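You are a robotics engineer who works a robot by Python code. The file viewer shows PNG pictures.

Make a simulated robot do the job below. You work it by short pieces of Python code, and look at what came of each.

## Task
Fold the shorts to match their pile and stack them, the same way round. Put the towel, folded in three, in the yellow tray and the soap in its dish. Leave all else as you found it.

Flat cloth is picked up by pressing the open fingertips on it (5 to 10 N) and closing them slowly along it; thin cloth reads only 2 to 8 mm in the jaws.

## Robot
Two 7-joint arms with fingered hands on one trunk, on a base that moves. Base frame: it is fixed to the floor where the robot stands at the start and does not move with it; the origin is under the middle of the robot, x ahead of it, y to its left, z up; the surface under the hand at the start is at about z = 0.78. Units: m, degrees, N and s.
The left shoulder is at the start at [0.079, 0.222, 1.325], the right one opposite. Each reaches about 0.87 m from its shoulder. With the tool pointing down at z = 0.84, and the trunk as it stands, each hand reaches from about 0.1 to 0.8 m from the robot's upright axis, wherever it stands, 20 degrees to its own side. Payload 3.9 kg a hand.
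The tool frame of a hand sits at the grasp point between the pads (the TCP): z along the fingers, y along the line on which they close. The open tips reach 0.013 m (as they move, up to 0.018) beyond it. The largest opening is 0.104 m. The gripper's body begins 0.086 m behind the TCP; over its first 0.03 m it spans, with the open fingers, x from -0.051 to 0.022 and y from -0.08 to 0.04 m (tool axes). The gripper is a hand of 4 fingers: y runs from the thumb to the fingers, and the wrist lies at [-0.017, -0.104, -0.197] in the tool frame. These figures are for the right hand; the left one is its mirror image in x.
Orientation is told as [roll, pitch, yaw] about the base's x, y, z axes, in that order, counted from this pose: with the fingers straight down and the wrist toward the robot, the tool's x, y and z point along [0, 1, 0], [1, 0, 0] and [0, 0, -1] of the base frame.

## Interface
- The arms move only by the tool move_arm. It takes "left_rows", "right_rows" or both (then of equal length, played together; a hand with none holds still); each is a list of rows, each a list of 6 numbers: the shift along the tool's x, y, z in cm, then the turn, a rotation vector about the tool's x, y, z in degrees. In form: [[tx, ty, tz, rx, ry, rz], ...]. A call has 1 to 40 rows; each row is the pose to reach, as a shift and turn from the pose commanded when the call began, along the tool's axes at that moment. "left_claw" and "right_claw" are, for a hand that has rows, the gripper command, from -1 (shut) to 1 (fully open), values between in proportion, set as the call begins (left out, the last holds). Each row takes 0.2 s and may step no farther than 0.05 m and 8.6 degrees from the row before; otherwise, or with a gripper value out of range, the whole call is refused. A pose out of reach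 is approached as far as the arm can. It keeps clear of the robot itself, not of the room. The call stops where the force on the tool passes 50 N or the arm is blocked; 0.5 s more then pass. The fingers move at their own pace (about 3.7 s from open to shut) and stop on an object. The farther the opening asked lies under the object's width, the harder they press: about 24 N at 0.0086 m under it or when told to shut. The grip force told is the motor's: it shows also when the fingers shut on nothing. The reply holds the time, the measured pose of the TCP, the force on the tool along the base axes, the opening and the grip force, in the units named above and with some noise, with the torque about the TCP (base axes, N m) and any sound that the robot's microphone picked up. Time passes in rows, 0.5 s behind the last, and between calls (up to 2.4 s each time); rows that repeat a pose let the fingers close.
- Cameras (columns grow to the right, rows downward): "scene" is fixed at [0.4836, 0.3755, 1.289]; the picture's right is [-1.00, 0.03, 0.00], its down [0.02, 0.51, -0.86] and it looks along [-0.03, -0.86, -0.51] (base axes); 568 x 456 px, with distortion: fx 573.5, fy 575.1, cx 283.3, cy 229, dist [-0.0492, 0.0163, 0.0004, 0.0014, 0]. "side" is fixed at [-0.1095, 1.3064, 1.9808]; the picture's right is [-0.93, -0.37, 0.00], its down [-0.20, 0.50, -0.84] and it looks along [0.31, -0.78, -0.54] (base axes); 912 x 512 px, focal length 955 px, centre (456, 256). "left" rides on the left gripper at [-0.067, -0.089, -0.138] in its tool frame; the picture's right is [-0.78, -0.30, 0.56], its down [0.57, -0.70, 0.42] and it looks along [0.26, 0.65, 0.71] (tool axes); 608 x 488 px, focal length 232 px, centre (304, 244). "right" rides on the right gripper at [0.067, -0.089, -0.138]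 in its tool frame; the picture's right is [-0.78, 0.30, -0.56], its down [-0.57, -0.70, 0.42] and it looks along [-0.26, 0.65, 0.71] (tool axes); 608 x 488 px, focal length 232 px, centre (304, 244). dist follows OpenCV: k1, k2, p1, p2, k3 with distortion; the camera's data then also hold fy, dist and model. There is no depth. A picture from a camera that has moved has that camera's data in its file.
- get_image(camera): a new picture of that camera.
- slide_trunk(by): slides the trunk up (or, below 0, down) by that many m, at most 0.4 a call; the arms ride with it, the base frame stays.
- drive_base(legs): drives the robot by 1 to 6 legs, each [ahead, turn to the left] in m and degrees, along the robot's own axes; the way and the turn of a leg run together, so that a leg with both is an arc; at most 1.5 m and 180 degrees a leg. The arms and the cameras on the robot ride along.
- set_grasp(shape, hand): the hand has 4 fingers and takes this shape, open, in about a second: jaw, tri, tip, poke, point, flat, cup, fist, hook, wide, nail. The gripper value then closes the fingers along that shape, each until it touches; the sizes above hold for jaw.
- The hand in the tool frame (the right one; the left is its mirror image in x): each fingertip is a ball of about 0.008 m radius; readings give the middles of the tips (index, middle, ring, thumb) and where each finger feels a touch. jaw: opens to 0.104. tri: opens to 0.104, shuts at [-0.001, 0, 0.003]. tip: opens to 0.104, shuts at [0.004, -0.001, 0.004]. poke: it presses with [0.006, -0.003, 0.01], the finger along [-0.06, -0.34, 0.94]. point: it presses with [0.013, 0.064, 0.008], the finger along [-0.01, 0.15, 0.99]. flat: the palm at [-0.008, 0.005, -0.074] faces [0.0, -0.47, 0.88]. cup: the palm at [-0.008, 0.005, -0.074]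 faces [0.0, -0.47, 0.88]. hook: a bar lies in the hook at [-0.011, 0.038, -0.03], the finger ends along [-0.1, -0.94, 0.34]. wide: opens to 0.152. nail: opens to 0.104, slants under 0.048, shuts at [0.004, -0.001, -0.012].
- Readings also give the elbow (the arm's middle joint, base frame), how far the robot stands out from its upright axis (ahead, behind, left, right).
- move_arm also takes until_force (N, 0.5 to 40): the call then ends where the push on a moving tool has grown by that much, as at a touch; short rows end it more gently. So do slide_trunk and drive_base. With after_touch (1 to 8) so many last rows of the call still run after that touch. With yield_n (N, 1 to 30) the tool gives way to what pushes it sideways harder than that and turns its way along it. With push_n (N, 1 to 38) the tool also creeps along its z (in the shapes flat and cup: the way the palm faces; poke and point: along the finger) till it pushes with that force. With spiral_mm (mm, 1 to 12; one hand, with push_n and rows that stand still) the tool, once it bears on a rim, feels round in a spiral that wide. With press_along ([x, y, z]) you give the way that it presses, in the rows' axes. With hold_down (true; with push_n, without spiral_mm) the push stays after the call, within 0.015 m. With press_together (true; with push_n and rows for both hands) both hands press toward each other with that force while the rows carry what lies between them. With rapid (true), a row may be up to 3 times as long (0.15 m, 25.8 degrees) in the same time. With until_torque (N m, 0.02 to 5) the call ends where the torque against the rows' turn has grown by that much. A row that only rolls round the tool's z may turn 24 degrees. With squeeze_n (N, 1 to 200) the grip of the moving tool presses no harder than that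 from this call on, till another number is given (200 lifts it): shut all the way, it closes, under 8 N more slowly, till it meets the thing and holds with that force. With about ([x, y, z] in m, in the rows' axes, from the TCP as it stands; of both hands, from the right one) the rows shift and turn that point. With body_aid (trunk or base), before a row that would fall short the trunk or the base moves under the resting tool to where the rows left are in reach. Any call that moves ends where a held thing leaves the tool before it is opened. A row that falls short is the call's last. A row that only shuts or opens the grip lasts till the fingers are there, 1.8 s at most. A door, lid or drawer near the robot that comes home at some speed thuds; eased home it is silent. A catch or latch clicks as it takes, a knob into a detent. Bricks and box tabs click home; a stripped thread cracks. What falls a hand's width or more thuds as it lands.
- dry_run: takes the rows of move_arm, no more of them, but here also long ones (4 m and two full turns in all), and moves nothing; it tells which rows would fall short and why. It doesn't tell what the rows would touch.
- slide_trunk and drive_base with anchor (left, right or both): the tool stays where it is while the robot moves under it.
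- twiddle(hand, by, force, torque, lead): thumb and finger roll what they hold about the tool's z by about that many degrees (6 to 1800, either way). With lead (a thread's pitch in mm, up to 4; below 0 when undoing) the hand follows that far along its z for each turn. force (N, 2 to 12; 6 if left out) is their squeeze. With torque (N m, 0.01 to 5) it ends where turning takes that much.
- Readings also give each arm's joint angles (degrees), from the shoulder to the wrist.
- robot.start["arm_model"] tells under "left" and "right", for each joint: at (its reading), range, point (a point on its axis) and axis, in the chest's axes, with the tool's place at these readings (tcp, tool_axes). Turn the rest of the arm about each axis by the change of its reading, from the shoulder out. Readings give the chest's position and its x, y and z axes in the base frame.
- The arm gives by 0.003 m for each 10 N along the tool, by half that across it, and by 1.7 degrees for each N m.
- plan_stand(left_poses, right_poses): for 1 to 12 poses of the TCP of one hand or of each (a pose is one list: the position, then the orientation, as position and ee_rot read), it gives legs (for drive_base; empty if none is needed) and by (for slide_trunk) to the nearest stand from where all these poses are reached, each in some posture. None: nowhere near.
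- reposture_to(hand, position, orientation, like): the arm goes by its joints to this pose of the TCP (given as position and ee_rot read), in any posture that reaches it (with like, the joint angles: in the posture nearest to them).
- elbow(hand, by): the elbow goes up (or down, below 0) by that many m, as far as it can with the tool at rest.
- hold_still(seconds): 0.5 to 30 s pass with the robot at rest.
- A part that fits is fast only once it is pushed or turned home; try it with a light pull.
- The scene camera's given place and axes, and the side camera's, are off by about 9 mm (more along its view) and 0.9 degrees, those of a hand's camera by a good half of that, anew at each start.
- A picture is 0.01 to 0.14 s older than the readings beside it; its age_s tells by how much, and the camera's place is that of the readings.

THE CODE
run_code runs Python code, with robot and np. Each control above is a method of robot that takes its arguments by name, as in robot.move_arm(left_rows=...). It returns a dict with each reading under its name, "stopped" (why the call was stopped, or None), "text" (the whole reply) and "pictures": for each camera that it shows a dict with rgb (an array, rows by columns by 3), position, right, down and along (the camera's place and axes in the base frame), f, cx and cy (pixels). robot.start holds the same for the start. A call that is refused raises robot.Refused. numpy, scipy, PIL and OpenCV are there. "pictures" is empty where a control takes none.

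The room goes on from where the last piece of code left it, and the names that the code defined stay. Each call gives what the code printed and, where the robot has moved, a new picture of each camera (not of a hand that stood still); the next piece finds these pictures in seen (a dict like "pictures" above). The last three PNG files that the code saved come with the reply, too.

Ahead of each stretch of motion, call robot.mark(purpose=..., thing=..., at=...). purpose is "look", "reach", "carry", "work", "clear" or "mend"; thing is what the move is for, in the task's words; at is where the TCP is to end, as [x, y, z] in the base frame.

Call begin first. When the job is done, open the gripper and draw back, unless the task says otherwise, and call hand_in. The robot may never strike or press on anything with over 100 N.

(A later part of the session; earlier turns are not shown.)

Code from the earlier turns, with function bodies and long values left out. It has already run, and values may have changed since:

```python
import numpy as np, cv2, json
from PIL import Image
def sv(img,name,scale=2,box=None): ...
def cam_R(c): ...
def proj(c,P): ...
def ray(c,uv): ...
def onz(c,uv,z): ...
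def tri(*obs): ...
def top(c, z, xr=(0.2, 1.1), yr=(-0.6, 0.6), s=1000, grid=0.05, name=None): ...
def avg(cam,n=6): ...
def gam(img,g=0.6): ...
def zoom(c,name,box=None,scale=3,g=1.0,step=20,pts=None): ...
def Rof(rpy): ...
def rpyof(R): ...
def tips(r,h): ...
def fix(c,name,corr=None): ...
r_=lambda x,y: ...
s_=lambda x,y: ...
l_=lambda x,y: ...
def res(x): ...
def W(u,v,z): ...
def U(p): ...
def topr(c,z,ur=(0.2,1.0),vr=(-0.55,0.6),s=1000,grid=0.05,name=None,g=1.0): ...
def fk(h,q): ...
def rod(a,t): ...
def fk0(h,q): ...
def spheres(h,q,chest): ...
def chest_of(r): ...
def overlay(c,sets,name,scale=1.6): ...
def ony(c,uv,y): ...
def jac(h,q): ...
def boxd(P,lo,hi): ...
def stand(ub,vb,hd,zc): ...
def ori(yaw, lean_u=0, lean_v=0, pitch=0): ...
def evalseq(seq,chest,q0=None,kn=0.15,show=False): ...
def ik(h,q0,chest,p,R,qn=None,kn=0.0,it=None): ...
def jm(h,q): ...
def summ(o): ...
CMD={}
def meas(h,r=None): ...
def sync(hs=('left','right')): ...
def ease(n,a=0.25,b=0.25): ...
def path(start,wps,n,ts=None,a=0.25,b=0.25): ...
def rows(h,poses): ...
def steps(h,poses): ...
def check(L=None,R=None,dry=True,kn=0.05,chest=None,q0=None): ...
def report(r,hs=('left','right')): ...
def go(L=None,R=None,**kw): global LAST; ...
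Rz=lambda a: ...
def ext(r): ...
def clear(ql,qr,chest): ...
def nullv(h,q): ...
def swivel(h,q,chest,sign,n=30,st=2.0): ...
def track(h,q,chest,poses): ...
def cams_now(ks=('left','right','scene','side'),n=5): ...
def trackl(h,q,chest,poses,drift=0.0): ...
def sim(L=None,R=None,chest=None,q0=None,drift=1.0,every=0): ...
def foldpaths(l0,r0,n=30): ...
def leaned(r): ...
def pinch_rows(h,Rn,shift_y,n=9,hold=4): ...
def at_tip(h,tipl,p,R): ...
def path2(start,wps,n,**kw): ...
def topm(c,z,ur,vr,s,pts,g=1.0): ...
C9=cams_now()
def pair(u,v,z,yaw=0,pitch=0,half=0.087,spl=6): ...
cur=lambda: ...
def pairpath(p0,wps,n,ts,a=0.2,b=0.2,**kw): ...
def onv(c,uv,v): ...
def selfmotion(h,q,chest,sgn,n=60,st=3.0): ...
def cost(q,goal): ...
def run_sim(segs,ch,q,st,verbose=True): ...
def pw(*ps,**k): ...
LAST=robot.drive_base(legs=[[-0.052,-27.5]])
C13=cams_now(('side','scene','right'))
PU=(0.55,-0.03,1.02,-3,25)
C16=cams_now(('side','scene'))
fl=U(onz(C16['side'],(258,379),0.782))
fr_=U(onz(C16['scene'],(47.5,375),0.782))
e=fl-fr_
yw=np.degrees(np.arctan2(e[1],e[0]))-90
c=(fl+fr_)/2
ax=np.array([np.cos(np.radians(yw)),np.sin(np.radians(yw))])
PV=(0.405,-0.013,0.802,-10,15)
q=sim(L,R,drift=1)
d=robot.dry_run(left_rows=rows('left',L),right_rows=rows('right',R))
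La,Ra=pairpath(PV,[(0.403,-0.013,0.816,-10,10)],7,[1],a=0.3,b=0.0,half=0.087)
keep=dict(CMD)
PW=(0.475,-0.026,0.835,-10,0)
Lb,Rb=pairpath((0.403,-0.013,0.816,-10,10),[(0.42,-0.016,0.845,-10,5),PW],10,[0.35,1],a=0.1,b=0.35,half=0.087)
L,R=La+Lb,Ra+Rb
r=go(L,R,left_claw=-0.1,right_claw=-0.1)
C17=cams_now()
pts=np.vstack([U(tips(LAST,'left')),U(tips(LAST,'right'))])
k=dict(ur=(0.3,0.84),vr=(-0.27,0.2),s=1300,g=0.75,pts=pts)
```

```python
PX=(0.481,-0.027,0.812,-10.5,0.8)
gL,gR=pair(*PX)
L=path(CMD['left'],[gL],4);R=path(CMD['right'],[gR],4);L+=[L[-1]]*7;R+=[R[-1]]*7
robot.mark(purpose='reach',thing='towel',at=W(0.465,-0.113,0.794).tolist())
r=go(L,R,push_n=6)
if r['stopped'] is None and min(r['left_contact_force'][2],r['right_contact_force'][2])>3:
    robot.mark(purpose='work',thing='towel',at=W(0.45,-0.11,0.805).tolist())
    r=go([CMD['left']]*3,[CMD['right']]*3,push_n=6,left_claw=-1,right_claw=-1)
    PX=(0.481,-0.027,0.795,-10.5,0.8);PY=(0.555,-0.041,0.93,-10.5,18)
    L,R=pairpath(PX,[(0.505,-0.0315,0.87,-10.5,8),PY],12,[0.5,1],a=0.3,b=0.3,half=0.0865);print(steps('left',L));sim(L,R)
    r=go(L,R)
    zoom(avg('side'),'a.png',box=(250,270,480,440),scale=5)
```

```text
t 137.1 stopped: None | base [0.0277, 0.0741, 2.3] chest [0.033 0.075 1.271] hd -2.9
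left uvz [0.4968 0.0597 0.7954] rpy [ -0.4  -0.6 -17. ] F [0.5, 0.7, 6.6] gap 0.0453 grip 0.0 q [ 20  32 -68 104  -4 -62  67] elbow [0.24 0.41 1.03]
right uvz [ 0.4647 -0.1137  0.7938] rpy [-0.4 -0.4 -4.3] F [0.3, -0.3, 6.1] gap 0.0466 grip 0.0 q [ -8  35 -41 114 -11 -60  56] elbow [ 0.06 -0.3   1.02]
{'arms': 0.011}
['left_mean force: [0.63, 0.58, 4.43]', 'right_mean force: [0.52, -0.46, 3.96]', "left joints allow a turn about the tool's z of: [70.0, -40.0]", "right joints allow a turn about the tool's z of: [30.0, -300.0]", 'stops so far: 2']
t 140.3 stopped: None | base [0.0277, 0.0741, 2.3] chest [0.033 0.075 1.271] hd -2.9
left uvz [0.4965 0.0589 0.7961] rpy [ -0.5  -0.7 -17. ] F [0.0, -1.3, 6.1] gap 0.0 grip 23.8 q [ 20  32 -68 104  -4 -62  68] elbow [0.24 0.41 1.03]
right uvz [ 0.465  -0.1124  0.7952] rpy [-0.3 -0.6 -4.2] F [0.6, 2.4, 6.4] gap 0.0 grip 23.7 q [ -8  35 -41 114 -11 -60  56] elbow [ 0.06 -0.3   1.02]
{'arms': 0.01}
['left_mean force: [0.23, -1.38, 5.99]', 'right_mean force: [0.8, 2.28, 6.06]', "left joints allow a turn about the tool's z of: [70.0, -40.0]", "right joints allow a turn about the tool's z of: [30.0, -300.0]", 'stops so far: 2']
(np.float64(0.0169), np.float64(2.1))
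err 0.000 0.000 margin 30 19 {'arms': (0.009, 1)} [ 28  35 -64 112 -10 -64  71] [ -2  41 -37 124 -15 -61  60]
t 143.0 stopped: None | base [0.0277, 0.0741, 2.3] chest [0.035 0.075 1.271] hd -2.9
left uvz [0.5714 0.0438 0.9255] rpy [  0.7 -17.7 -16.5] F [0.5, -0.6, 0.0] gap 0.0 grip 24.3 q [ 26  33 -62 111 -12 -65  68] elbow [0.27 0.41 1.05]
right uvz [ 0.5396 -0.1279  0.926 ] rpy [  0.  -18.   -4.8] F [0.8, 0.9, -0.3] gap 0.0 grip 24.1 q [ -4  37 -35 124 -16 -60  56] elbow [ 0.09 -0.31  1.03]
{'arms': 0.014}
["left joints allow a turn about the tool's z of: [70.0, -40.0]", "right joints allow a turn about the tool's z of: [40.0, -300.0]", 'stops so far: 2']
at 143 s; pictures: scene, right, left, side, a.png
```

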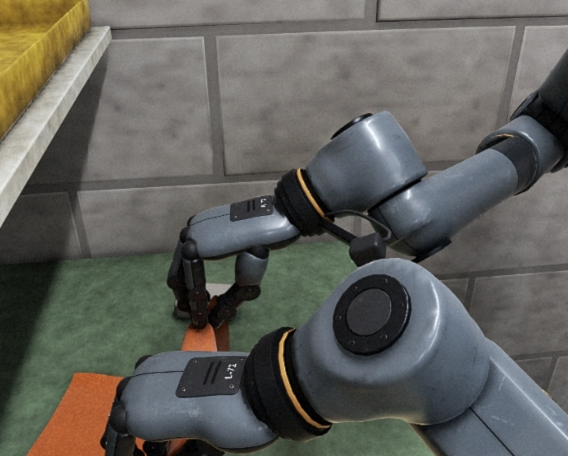

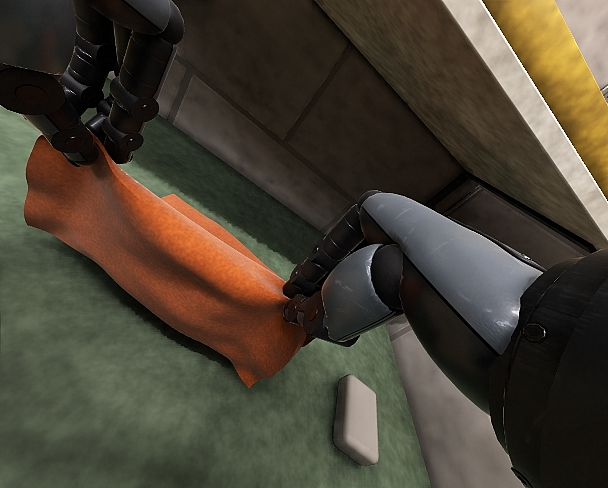

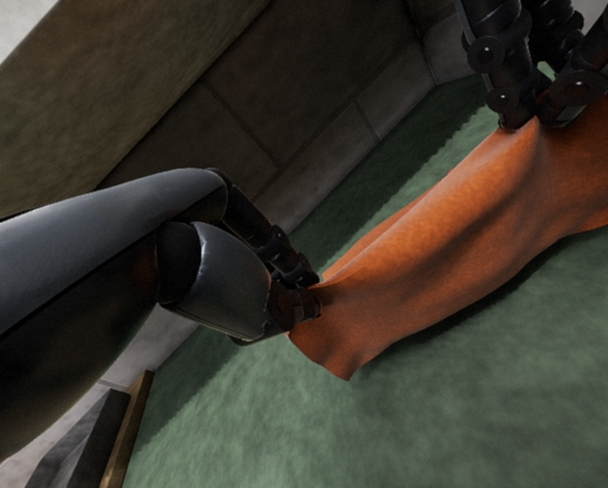

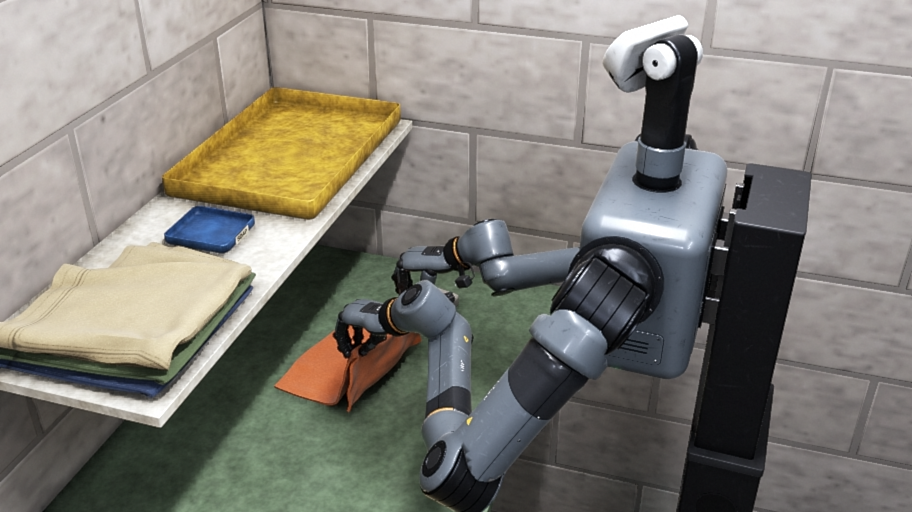

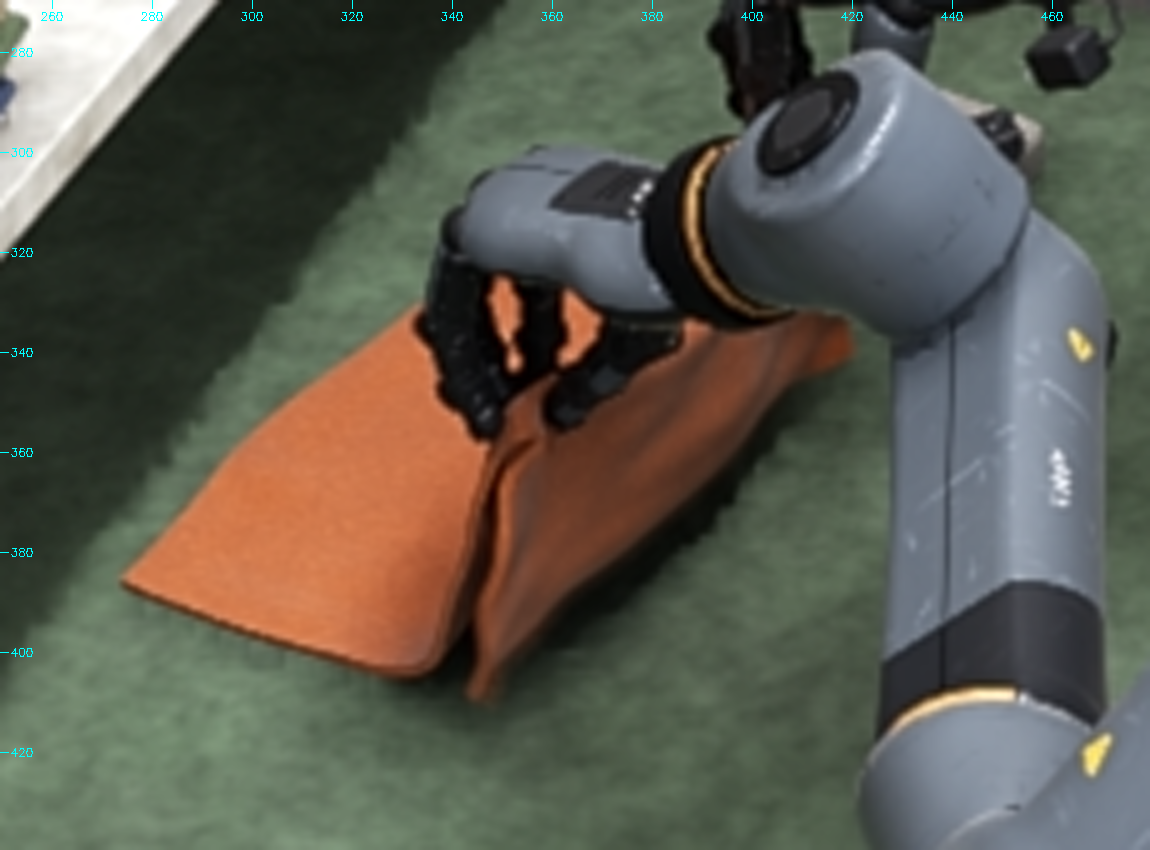

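```python
C18=cams_now(('side','left','right'))
a=tri((C18['side'],(345.5,409)),(C18['left'],(348,380)));b=tri((C18['side'],(420,340)),(C18['right'],(250,388)))
print(U(a[0]).round(3),a[1],U(b[0]).round(3),b[1])
print('far-left',U(onz(C18['side'],(274,386),0.782)).round(3))
```

```text
[0.584 0.085 0.8  ] [0.0029, 0.0029] [ 0.526 -0.166  0.792] [0.0006, 0.0006]
far-left [0.754 0.045 0.782]
at 144 s; pictures: none, as the robot has not moved
```

```python
def onax(u,z,pitch,u0=0.555,v0=-0.041,yaw=-10.5): return (u,v0+(u-u0)*np.tan(np.radians(yaw)),z,yaw,pitch)
PZ=onax(0.415,0.807,28)
L,R=pairpath(PY,[onax(0.54,0.906,22),onax(0.505,0.886,25),onax(0.455,0.848,28),PZ],18,[0.2,0.42,0.72,1],a=0.2,b=0.3,half=0.0865)
print(steps('left',L));q=sim(L,R)
d=robot.dry_run(left_rows=rows('left',L),right_rows=rows('right',R));print(d['text'].split('\n')[0])
if 'every row is in reach' in d['text'] and min(clear(q[0],q[1],chest_of(LAST)).values())>0.008:
    r=go(L,R);print(leaned(r))
    zoom(avg('side'),'a.png',box=(270,290,520,460),scale=4.5)
```

```text
(np.float64(0.0147), np.float64(1.2))
err 0.000 0.000 margin 32 20 {'arms': (0.014, 0), 'Ltable': (0.049, 17)} [  6  39 -76 105 -58 -55 100] [-29  37 -42 110 -75 -39 102]
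every row is in reach
t 148.3 stopped: None | base [0.0277, 0.0741, 2.3] chest [0.034 0.075 1.271] hd -2.9
left uvz [0.4306 0.0707 0.8031] rpy [  0.7 -27.5 -16.6] F [0.9, 0.0, 0.8] gap 0.0 grip 23.8 q [  3  38 -73 104 -59 -54  98] elbow [0.15 0.45 1.03]
right uvz [ 0.3984 -0.101   0.8034] rpy [ -0.2 -27.7  -4.8] F [1.1, 0.8, 0.0] gap 0.0 grip 24.1 q [-34  30 -36 109 -79 -33  99] elbow [-0.06 -0.26  1.05]
{'arms': 0.017, 'Ltable': 0.047}
["left joints allow a turn about the tool's z of: [200.0, -50.0]", "right joints allow a turn about the tool's z of: [50.0, -260.0]", 'stops so far: 2']
[]
at 148 s; pictures: scene, right, left, side, a.png
```

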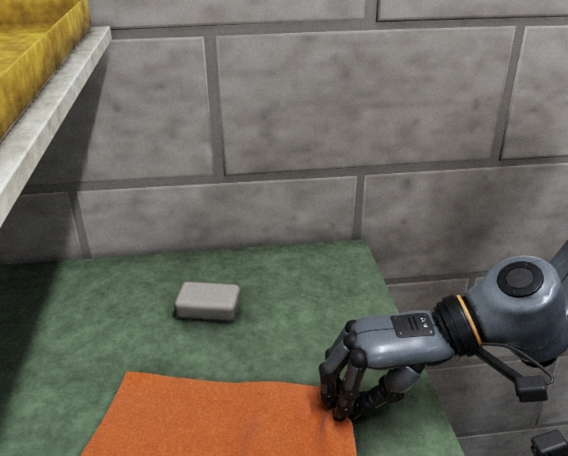

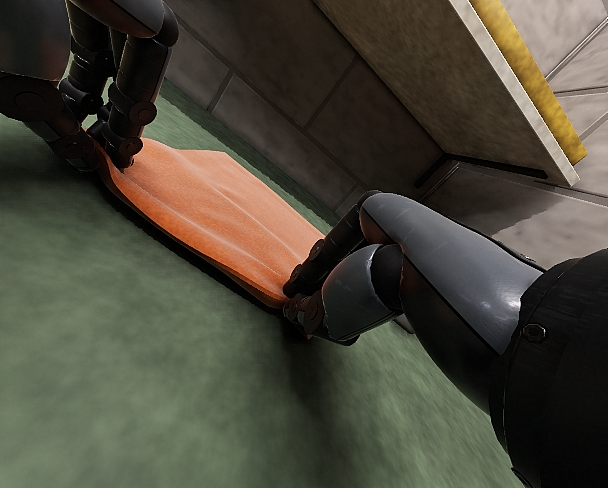

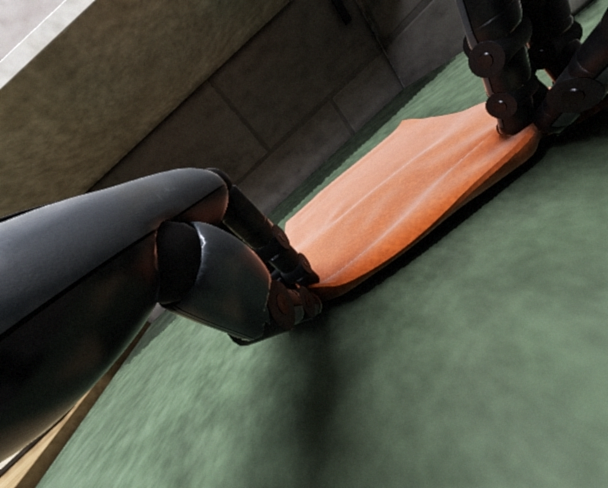

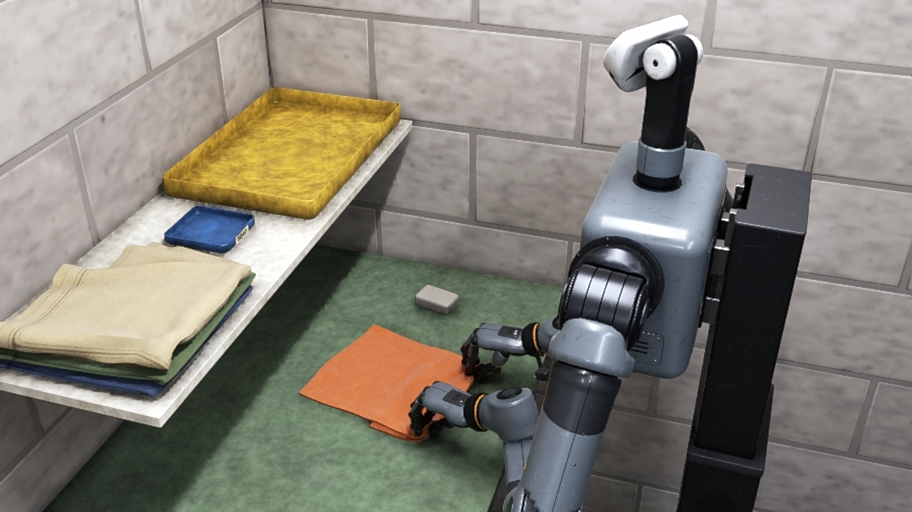

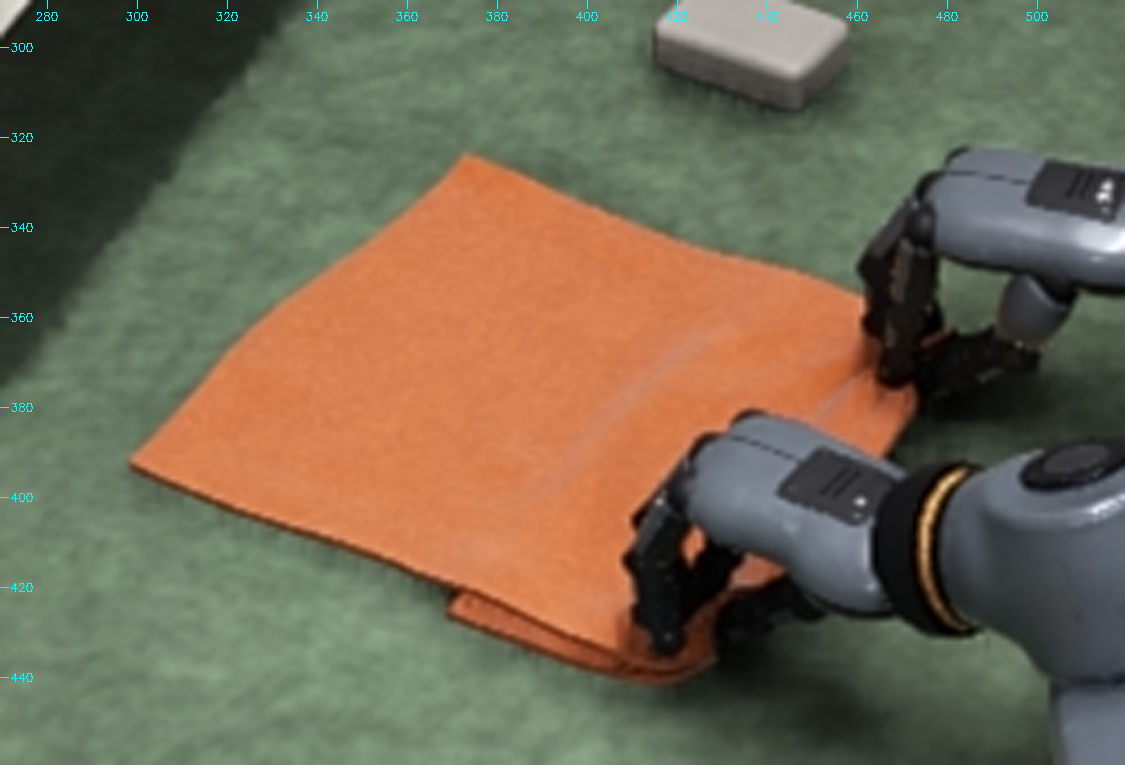

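```python
P1=onax(0.408,0.822,22)
La,Ra=pairpath(PZ,[P1],7,[1],a=0.3,b=0.0,half=0.087)
keep=dict(CMD);CMD['left'],CMD['right']=La[-1],Ra[-1]
PW=onax(0.52,0.838,0)
Lb,Rb=pairpath(P1,[onax(0.425,0.862,12),PW],12,[0.35,1],a=0.1,b=0.35,half=0.087);CMD.update(keep)
L,R=La+Lb,Ra+Rb;print(steps('left',L));sim(L,R)
robot.mark(purpose='clear',thing='towel',at=R[-1][0].tolist())
r=go(L,R,left_claw=0.15,right_claw=0.15);print(leaned(r))
C19=cams_now()
pts=np.vstack([U(tips(LAST,'left')),U(tips(LAST,'right'))])
k=dict(ur=(0.32,0.76),vr=(-0.25,0.18),s=1500,g=0.8,pts=pts)
Image.fromarray(np.hstack([topm(C19['side'],0.783,**k),topm(C19['scene'],0.783,**k)])).save('a.png')
Image.fromarray(np.hstack([topm(C19['left'],0.783,**k),topm(C19['right'],0.783,**k)])).save('b.png')
```

```text
(np.float64(0.0178), np.float64(3.0))
err 0.000 0.000 margin 22 14 {'arms': (0.007, 18), 'Ltable': (0.051, 0)} [ 27  31 -65 105   4 -67  64] [ -1  37 -39 117  -2 -66  53]
t 152.3 stopped: None | base [0.0277, 0.0741, 2.3] chest [0.035 0.075 1.271] hd -2.9
left uvz [0.5364 0.0525 0.8337] rpy [  0.4   0.1 -16.5] F [0.2, 0.2, -0.1] gap 0.0589 grip 0.0 q [ 24  29 -63 104   2 -67  61] elbow [0.26 0.39 1.04]
right uvz [ 0.5036 -0.1221  0.8341] rpy [-0.   0.1 -4.9] F [0.4, 0.0, -0.3] gap 0.0589 grip 0.0 q [ -4  32 -36 116  -4 -66  48] elbow [ 0.09 -0.29  1.01]
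{'arms': 0.009}
["left joints allow a turn about the tool's z of: [230.0, -30.0]", "right joints allow a turn about the tool's z of: [30.0, -250.0]", 'stops so far: 2']
[]
at 152 s; pictures: scene, right, left, side, a.png, b.png
```

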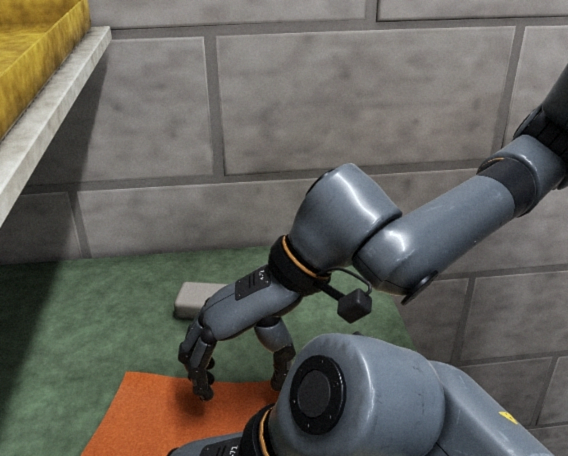

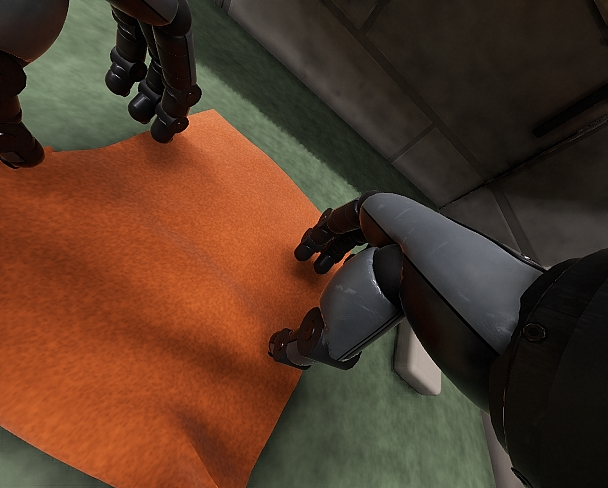

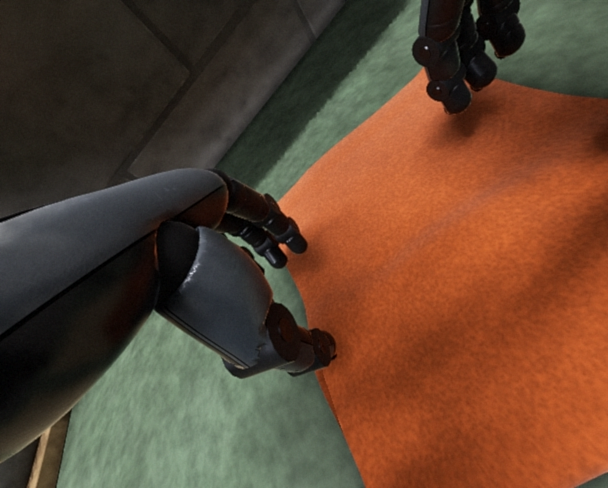

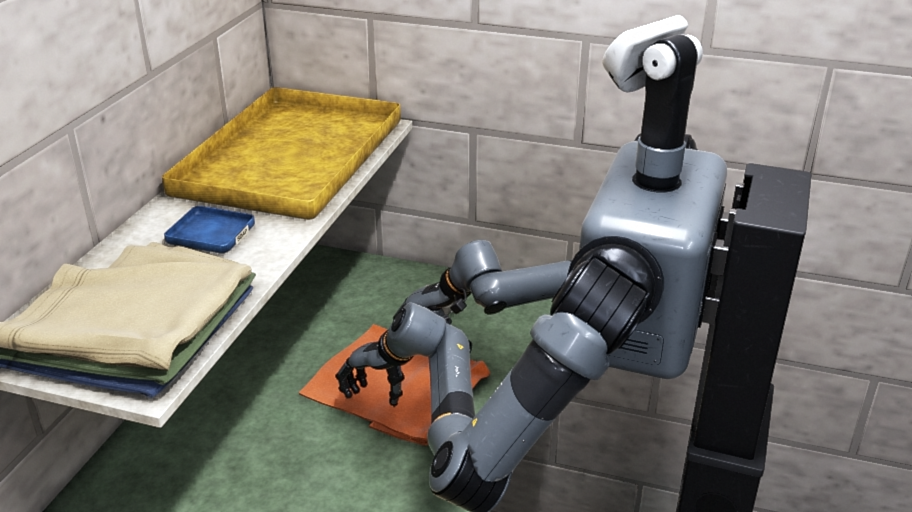

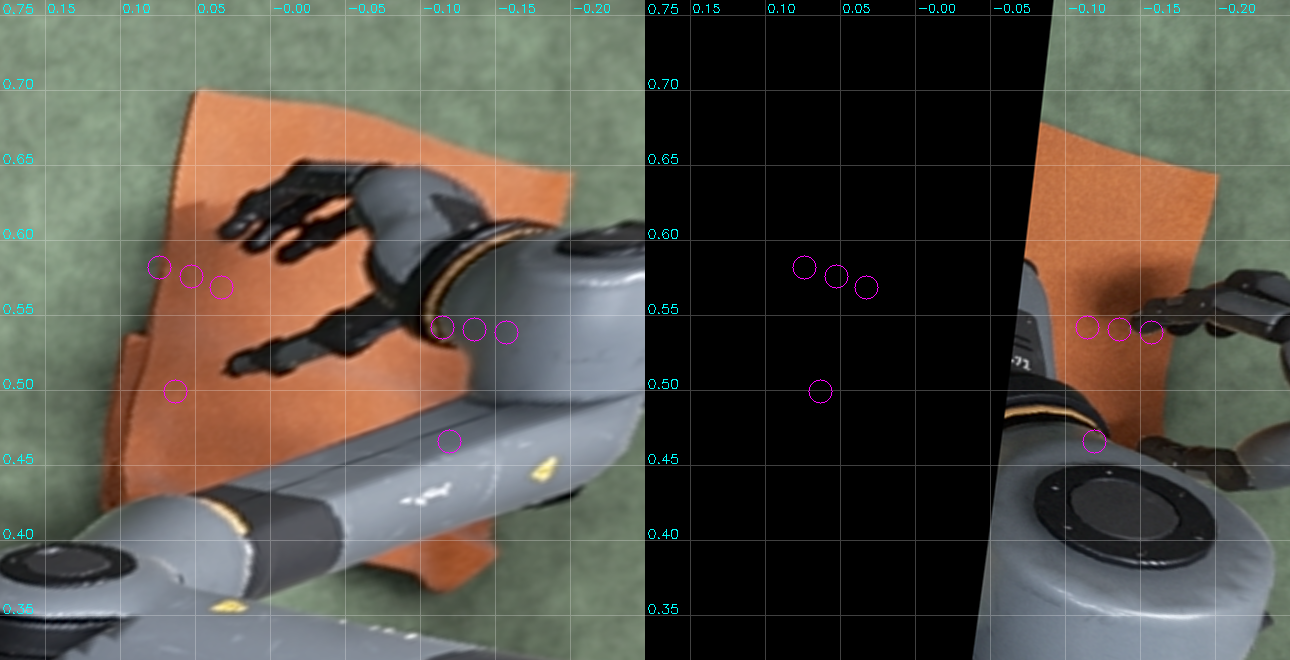

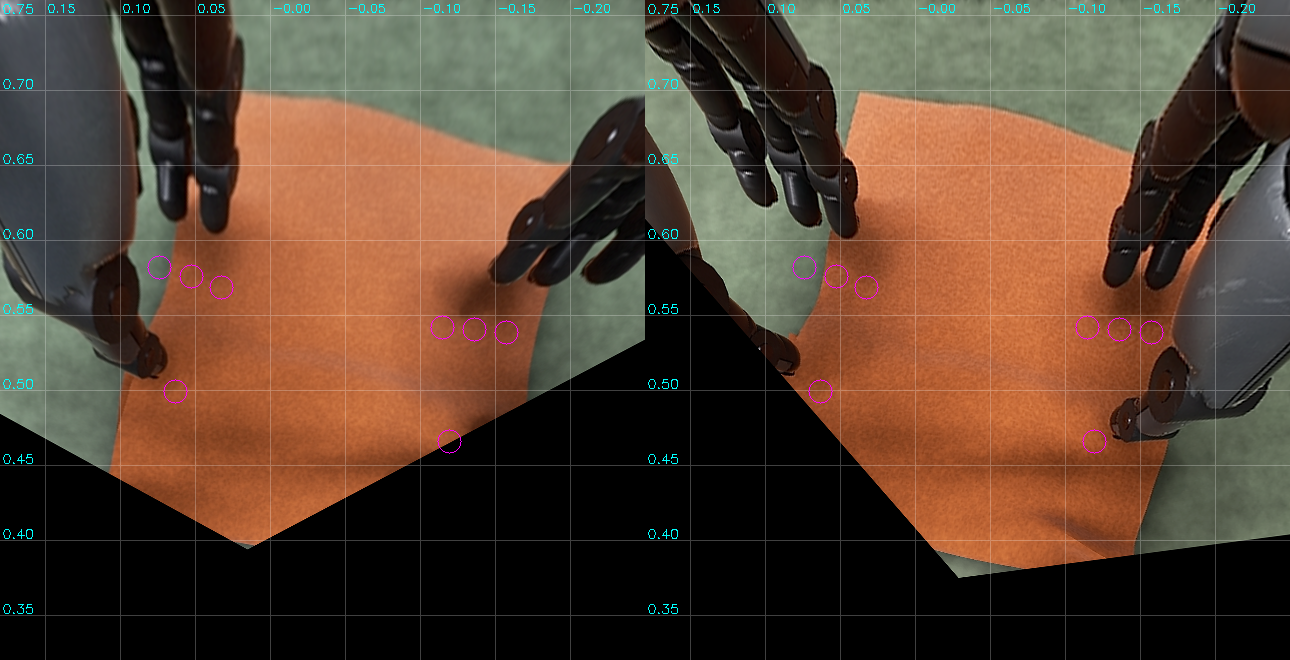

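```python
zoom(C19['side'],'a.png',box=(150,70,430,260),scale=5,step=10)
zoom(C16['right'] if 'right' in C16 else C13['right'],'b.png',box=(290,20,520,260),scale=4,step=10)
zoom(C9['scene'],'c.png',box=(0,0,130,160),scale=5,step=10)
```

```text
at 152 s; pictures: a.png, b.png, c.png
```

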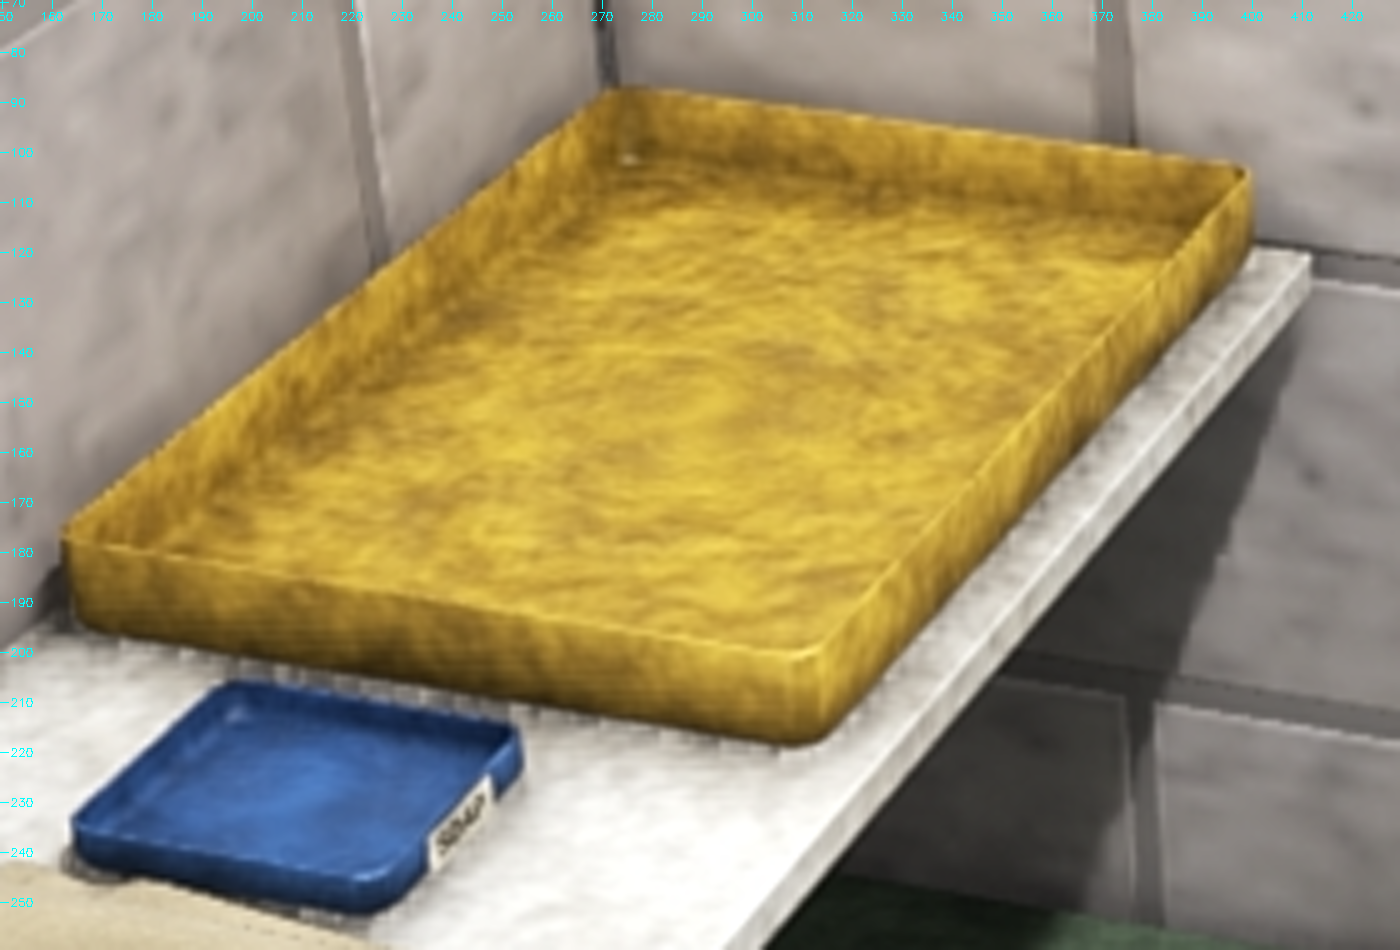

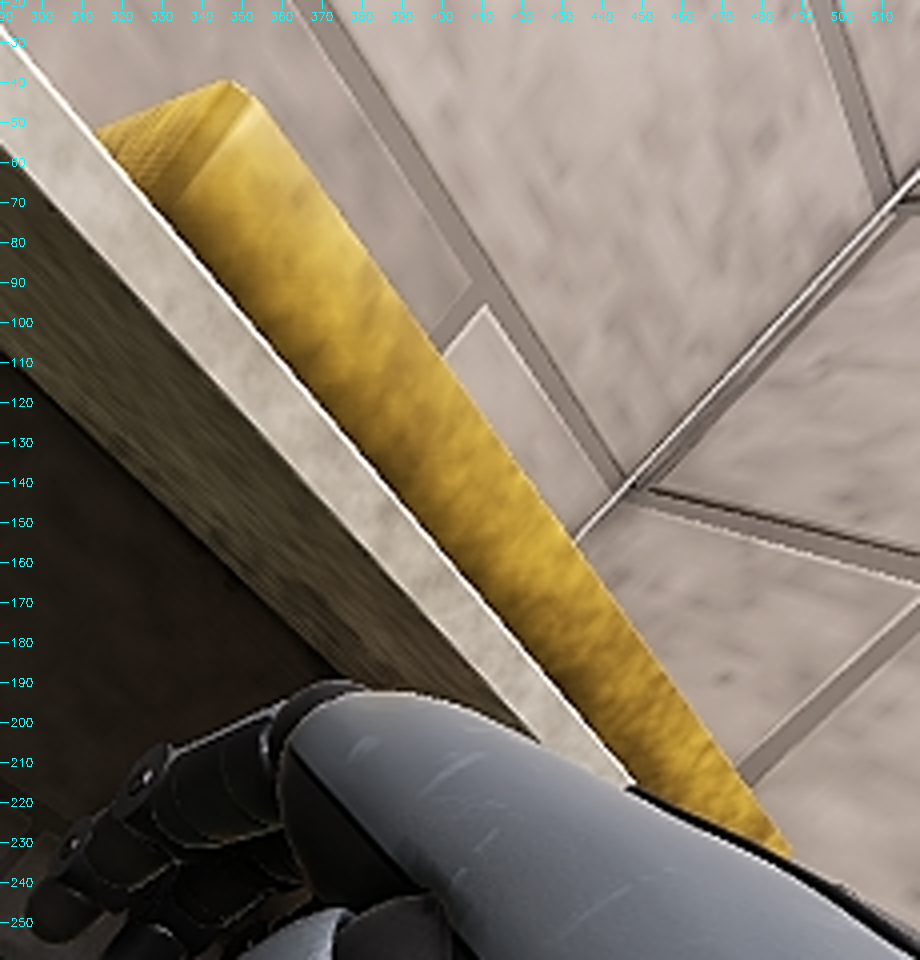

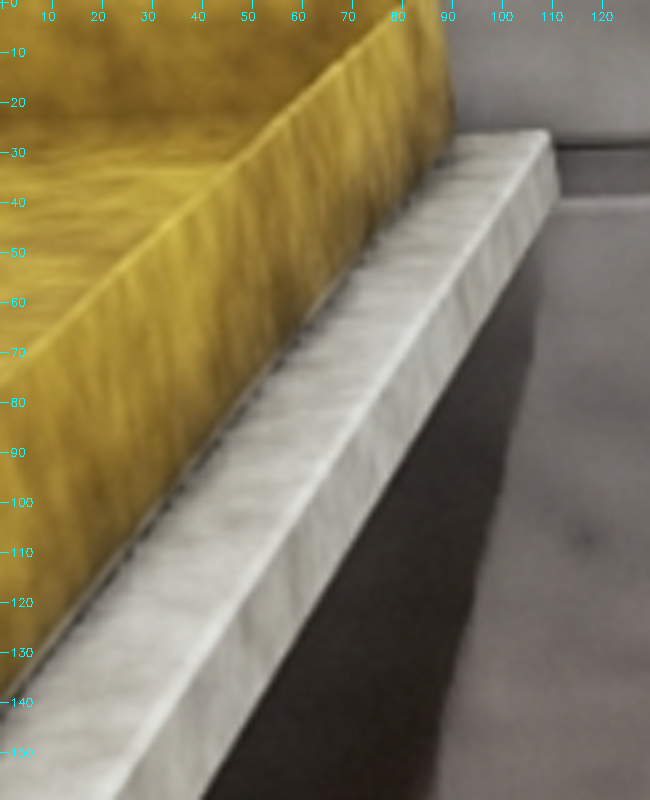

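```python
report(LAST,['left','right'])
```

```text
t 152.3 stopped: None | base [0.0277, 0.0741, 2.3] chest [0.035 0.075 1.271] hd -2.9
left uvz [0.5364 0.0525 0.8337] rpy [  0.4   0.1 -16.5] F [0.2, 0.2, -0.1] gap 0.0589 grip 0.0 q [ 24  29 -63 104   2 -67  61] elbow [0.26 0.39 1.04]
right uvz [ 0.5036 -0.1221  0.8341] rpy [-0.   0.1 -4.9] F [0.4, 0.0, -0.3] gap 0.0589 grip 0.0 q [ -4  32 -36 116  -4 -66  48] elbow [ 0.09 -0.29  1.01]
{'arms': 0.009}
["left joints allow a turn about the tool's z of: [230.0, -30.0]", "right joints allow a turn about the tool's z of: [30.0, -250.0]", 'stops so far: 2']
at 152 s; pictures: none, as the robot has not moved
```

```python
C20=cams_now()
from PIL import Image
Image.fromarray(np.uint8(np.clip(C20['scene']['rgb'],0,255))).resize((1136,912)).save('a_scene.png')
Image.fromarray(np.uint8(np.clip(C20['side']['rgb'],0,255))).resize((1824,1024)).save('a_side.png')
im=np.hstack([C20['left']['rgb'],C20['right']['rgb']])
Image.fromarray(np.uint8(np.clip(im,0,255))).resize((1824,732)).save('a_hands.png')
```

```text
at 152 s; pictures: a_scene.png, a_side.png, a_hands.png
```

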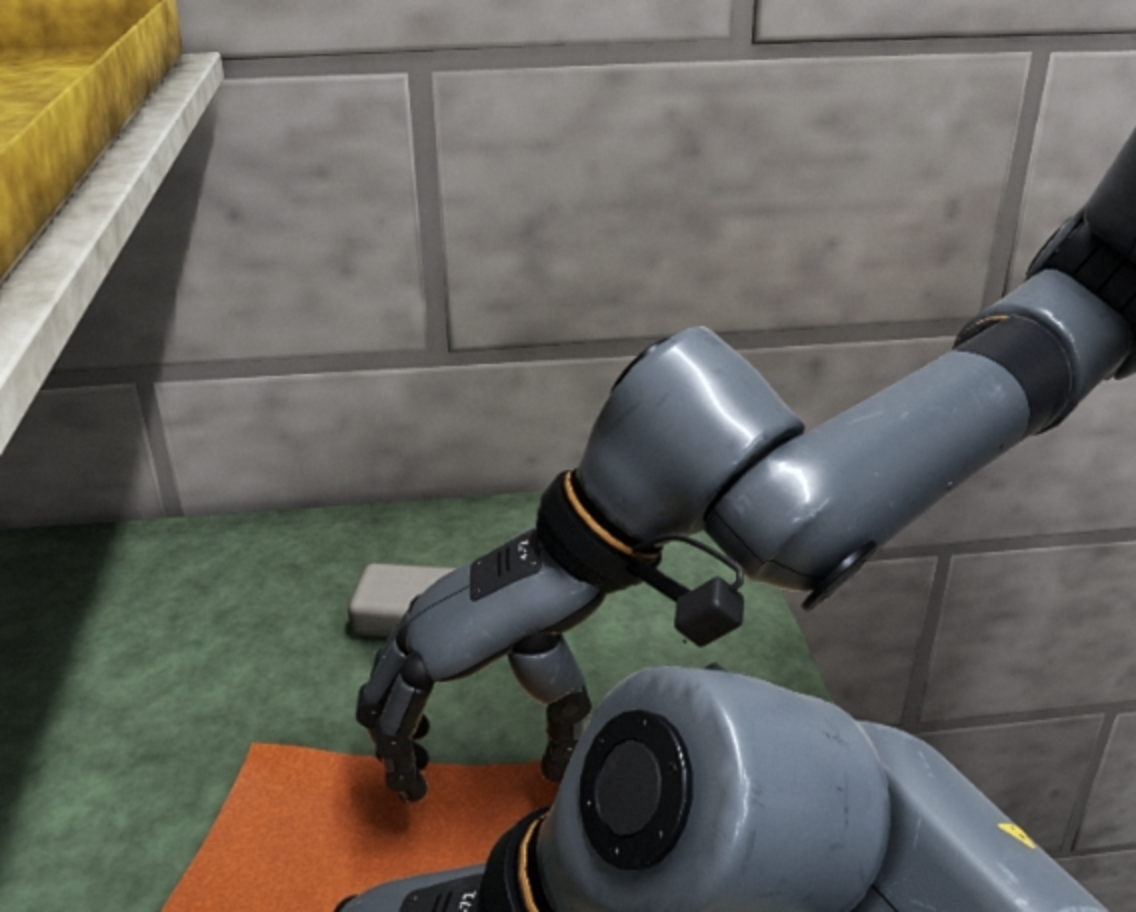

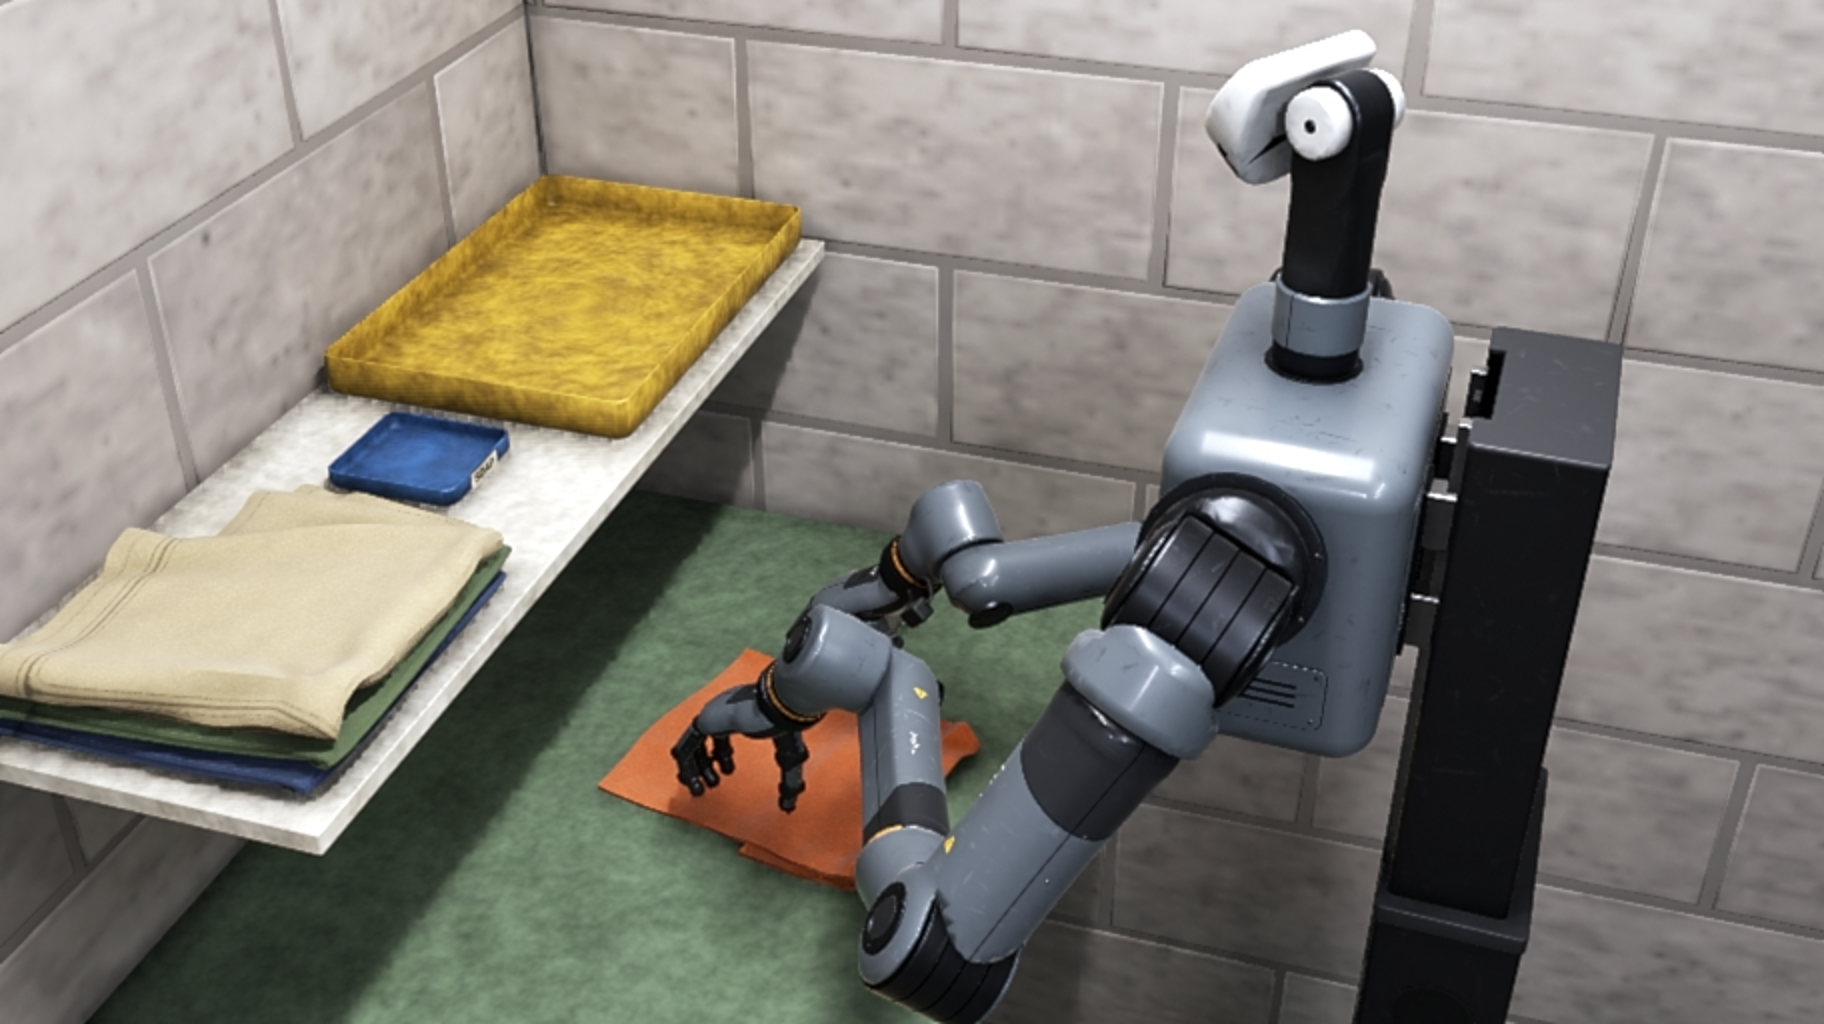

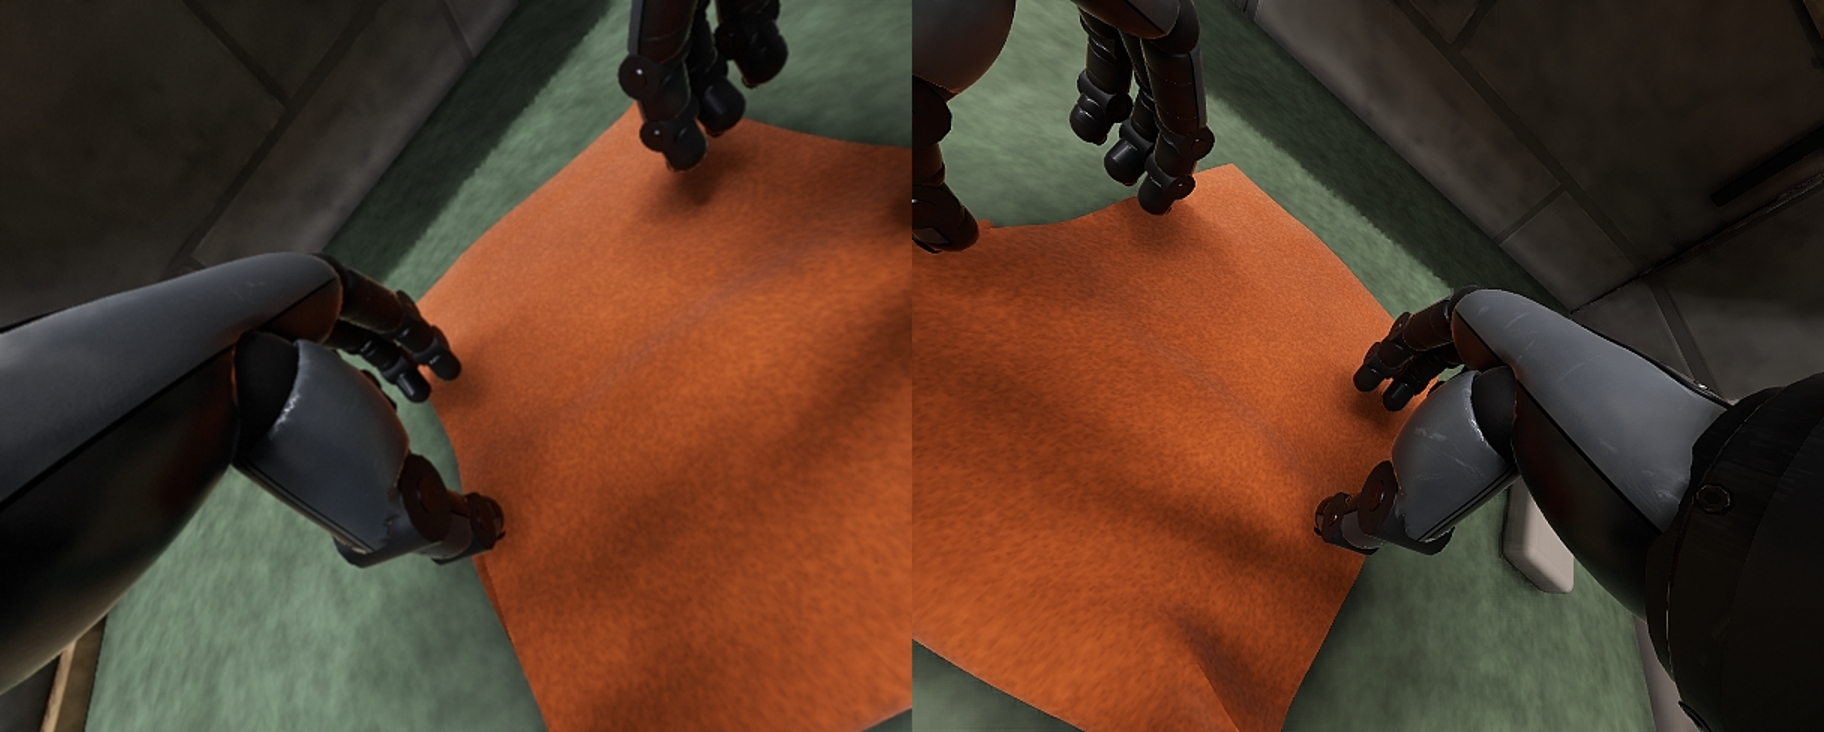

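```python
ims=[topr(C20[k],0.786,ur=(0.28,0.74),vr=(-0.26,0.2),s=1300,g=0.8) for k in('left','right','side')]
Image.fromarray(np.hstack(ims)).save('a_top.png')
s=C20['side']
zoom(s,'a_tray.png',box=(140,70,430,270),scale=5,g=1.0,step=10)
for z in(1.175,1.18,1.185):
    print(z,[U(onz(s,p,z)).round(3) for p in[(312,200),(399,103),(273,87),(162,177)]])
print(U(onz(s,(311,218),1.139)))
for z in(1.155,1.16):
    print(z,[U(onz(s,p,z)).round(3) for p in[(164,234),(195,206),(253,215),(226,246)]])
zoom(s,'a_towel.png',box=(280,300,520,470),scale=5,g=0.8,step=10)
```

```text
1.175 [array([ 0.669, -0.015,  1.175]), array([ 0.67 , -0.462,  1.175]), array([ 0.963, -0.46 ,  1.175]), array([ 0.964, -0.012,  1.175])]
1.18 [array([ 0.665, -0.007,  1.18 ]), array([ 0.665, -0.451,  1.18 ]), array([ 0.957, -0.449,  1.18 ]), array([ 0.958, -0.004,  1.18 ])]
1.185 [array([6.610e-01, 1.000e-03, 1.185e+00]), array([ 0.661, -0.44 ,  1.185]), array([ 0.951, -0.438,  1.185]), array([0.952, 0.005, 1.185])]
[ 0.67299874 -0.01346819  1.139     ]
1.155 [array([0.873, 0.136, 1.155]), array([0.873, 0.035, 1.155]), array([0.761, 0.033, 1.155]), array([0.755, 0.139, 1.155])]
1.16 [array([0.868, 0.143, 1.16 ]), array([0.867, 0.042, 1.16 ]), array([0.756, 0.04 , 1.16 ]), array([0.751, 0.146, 1.16 ])]
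at 152 s; pictures: a_top.png, a_tray.png, a_towel.png
```

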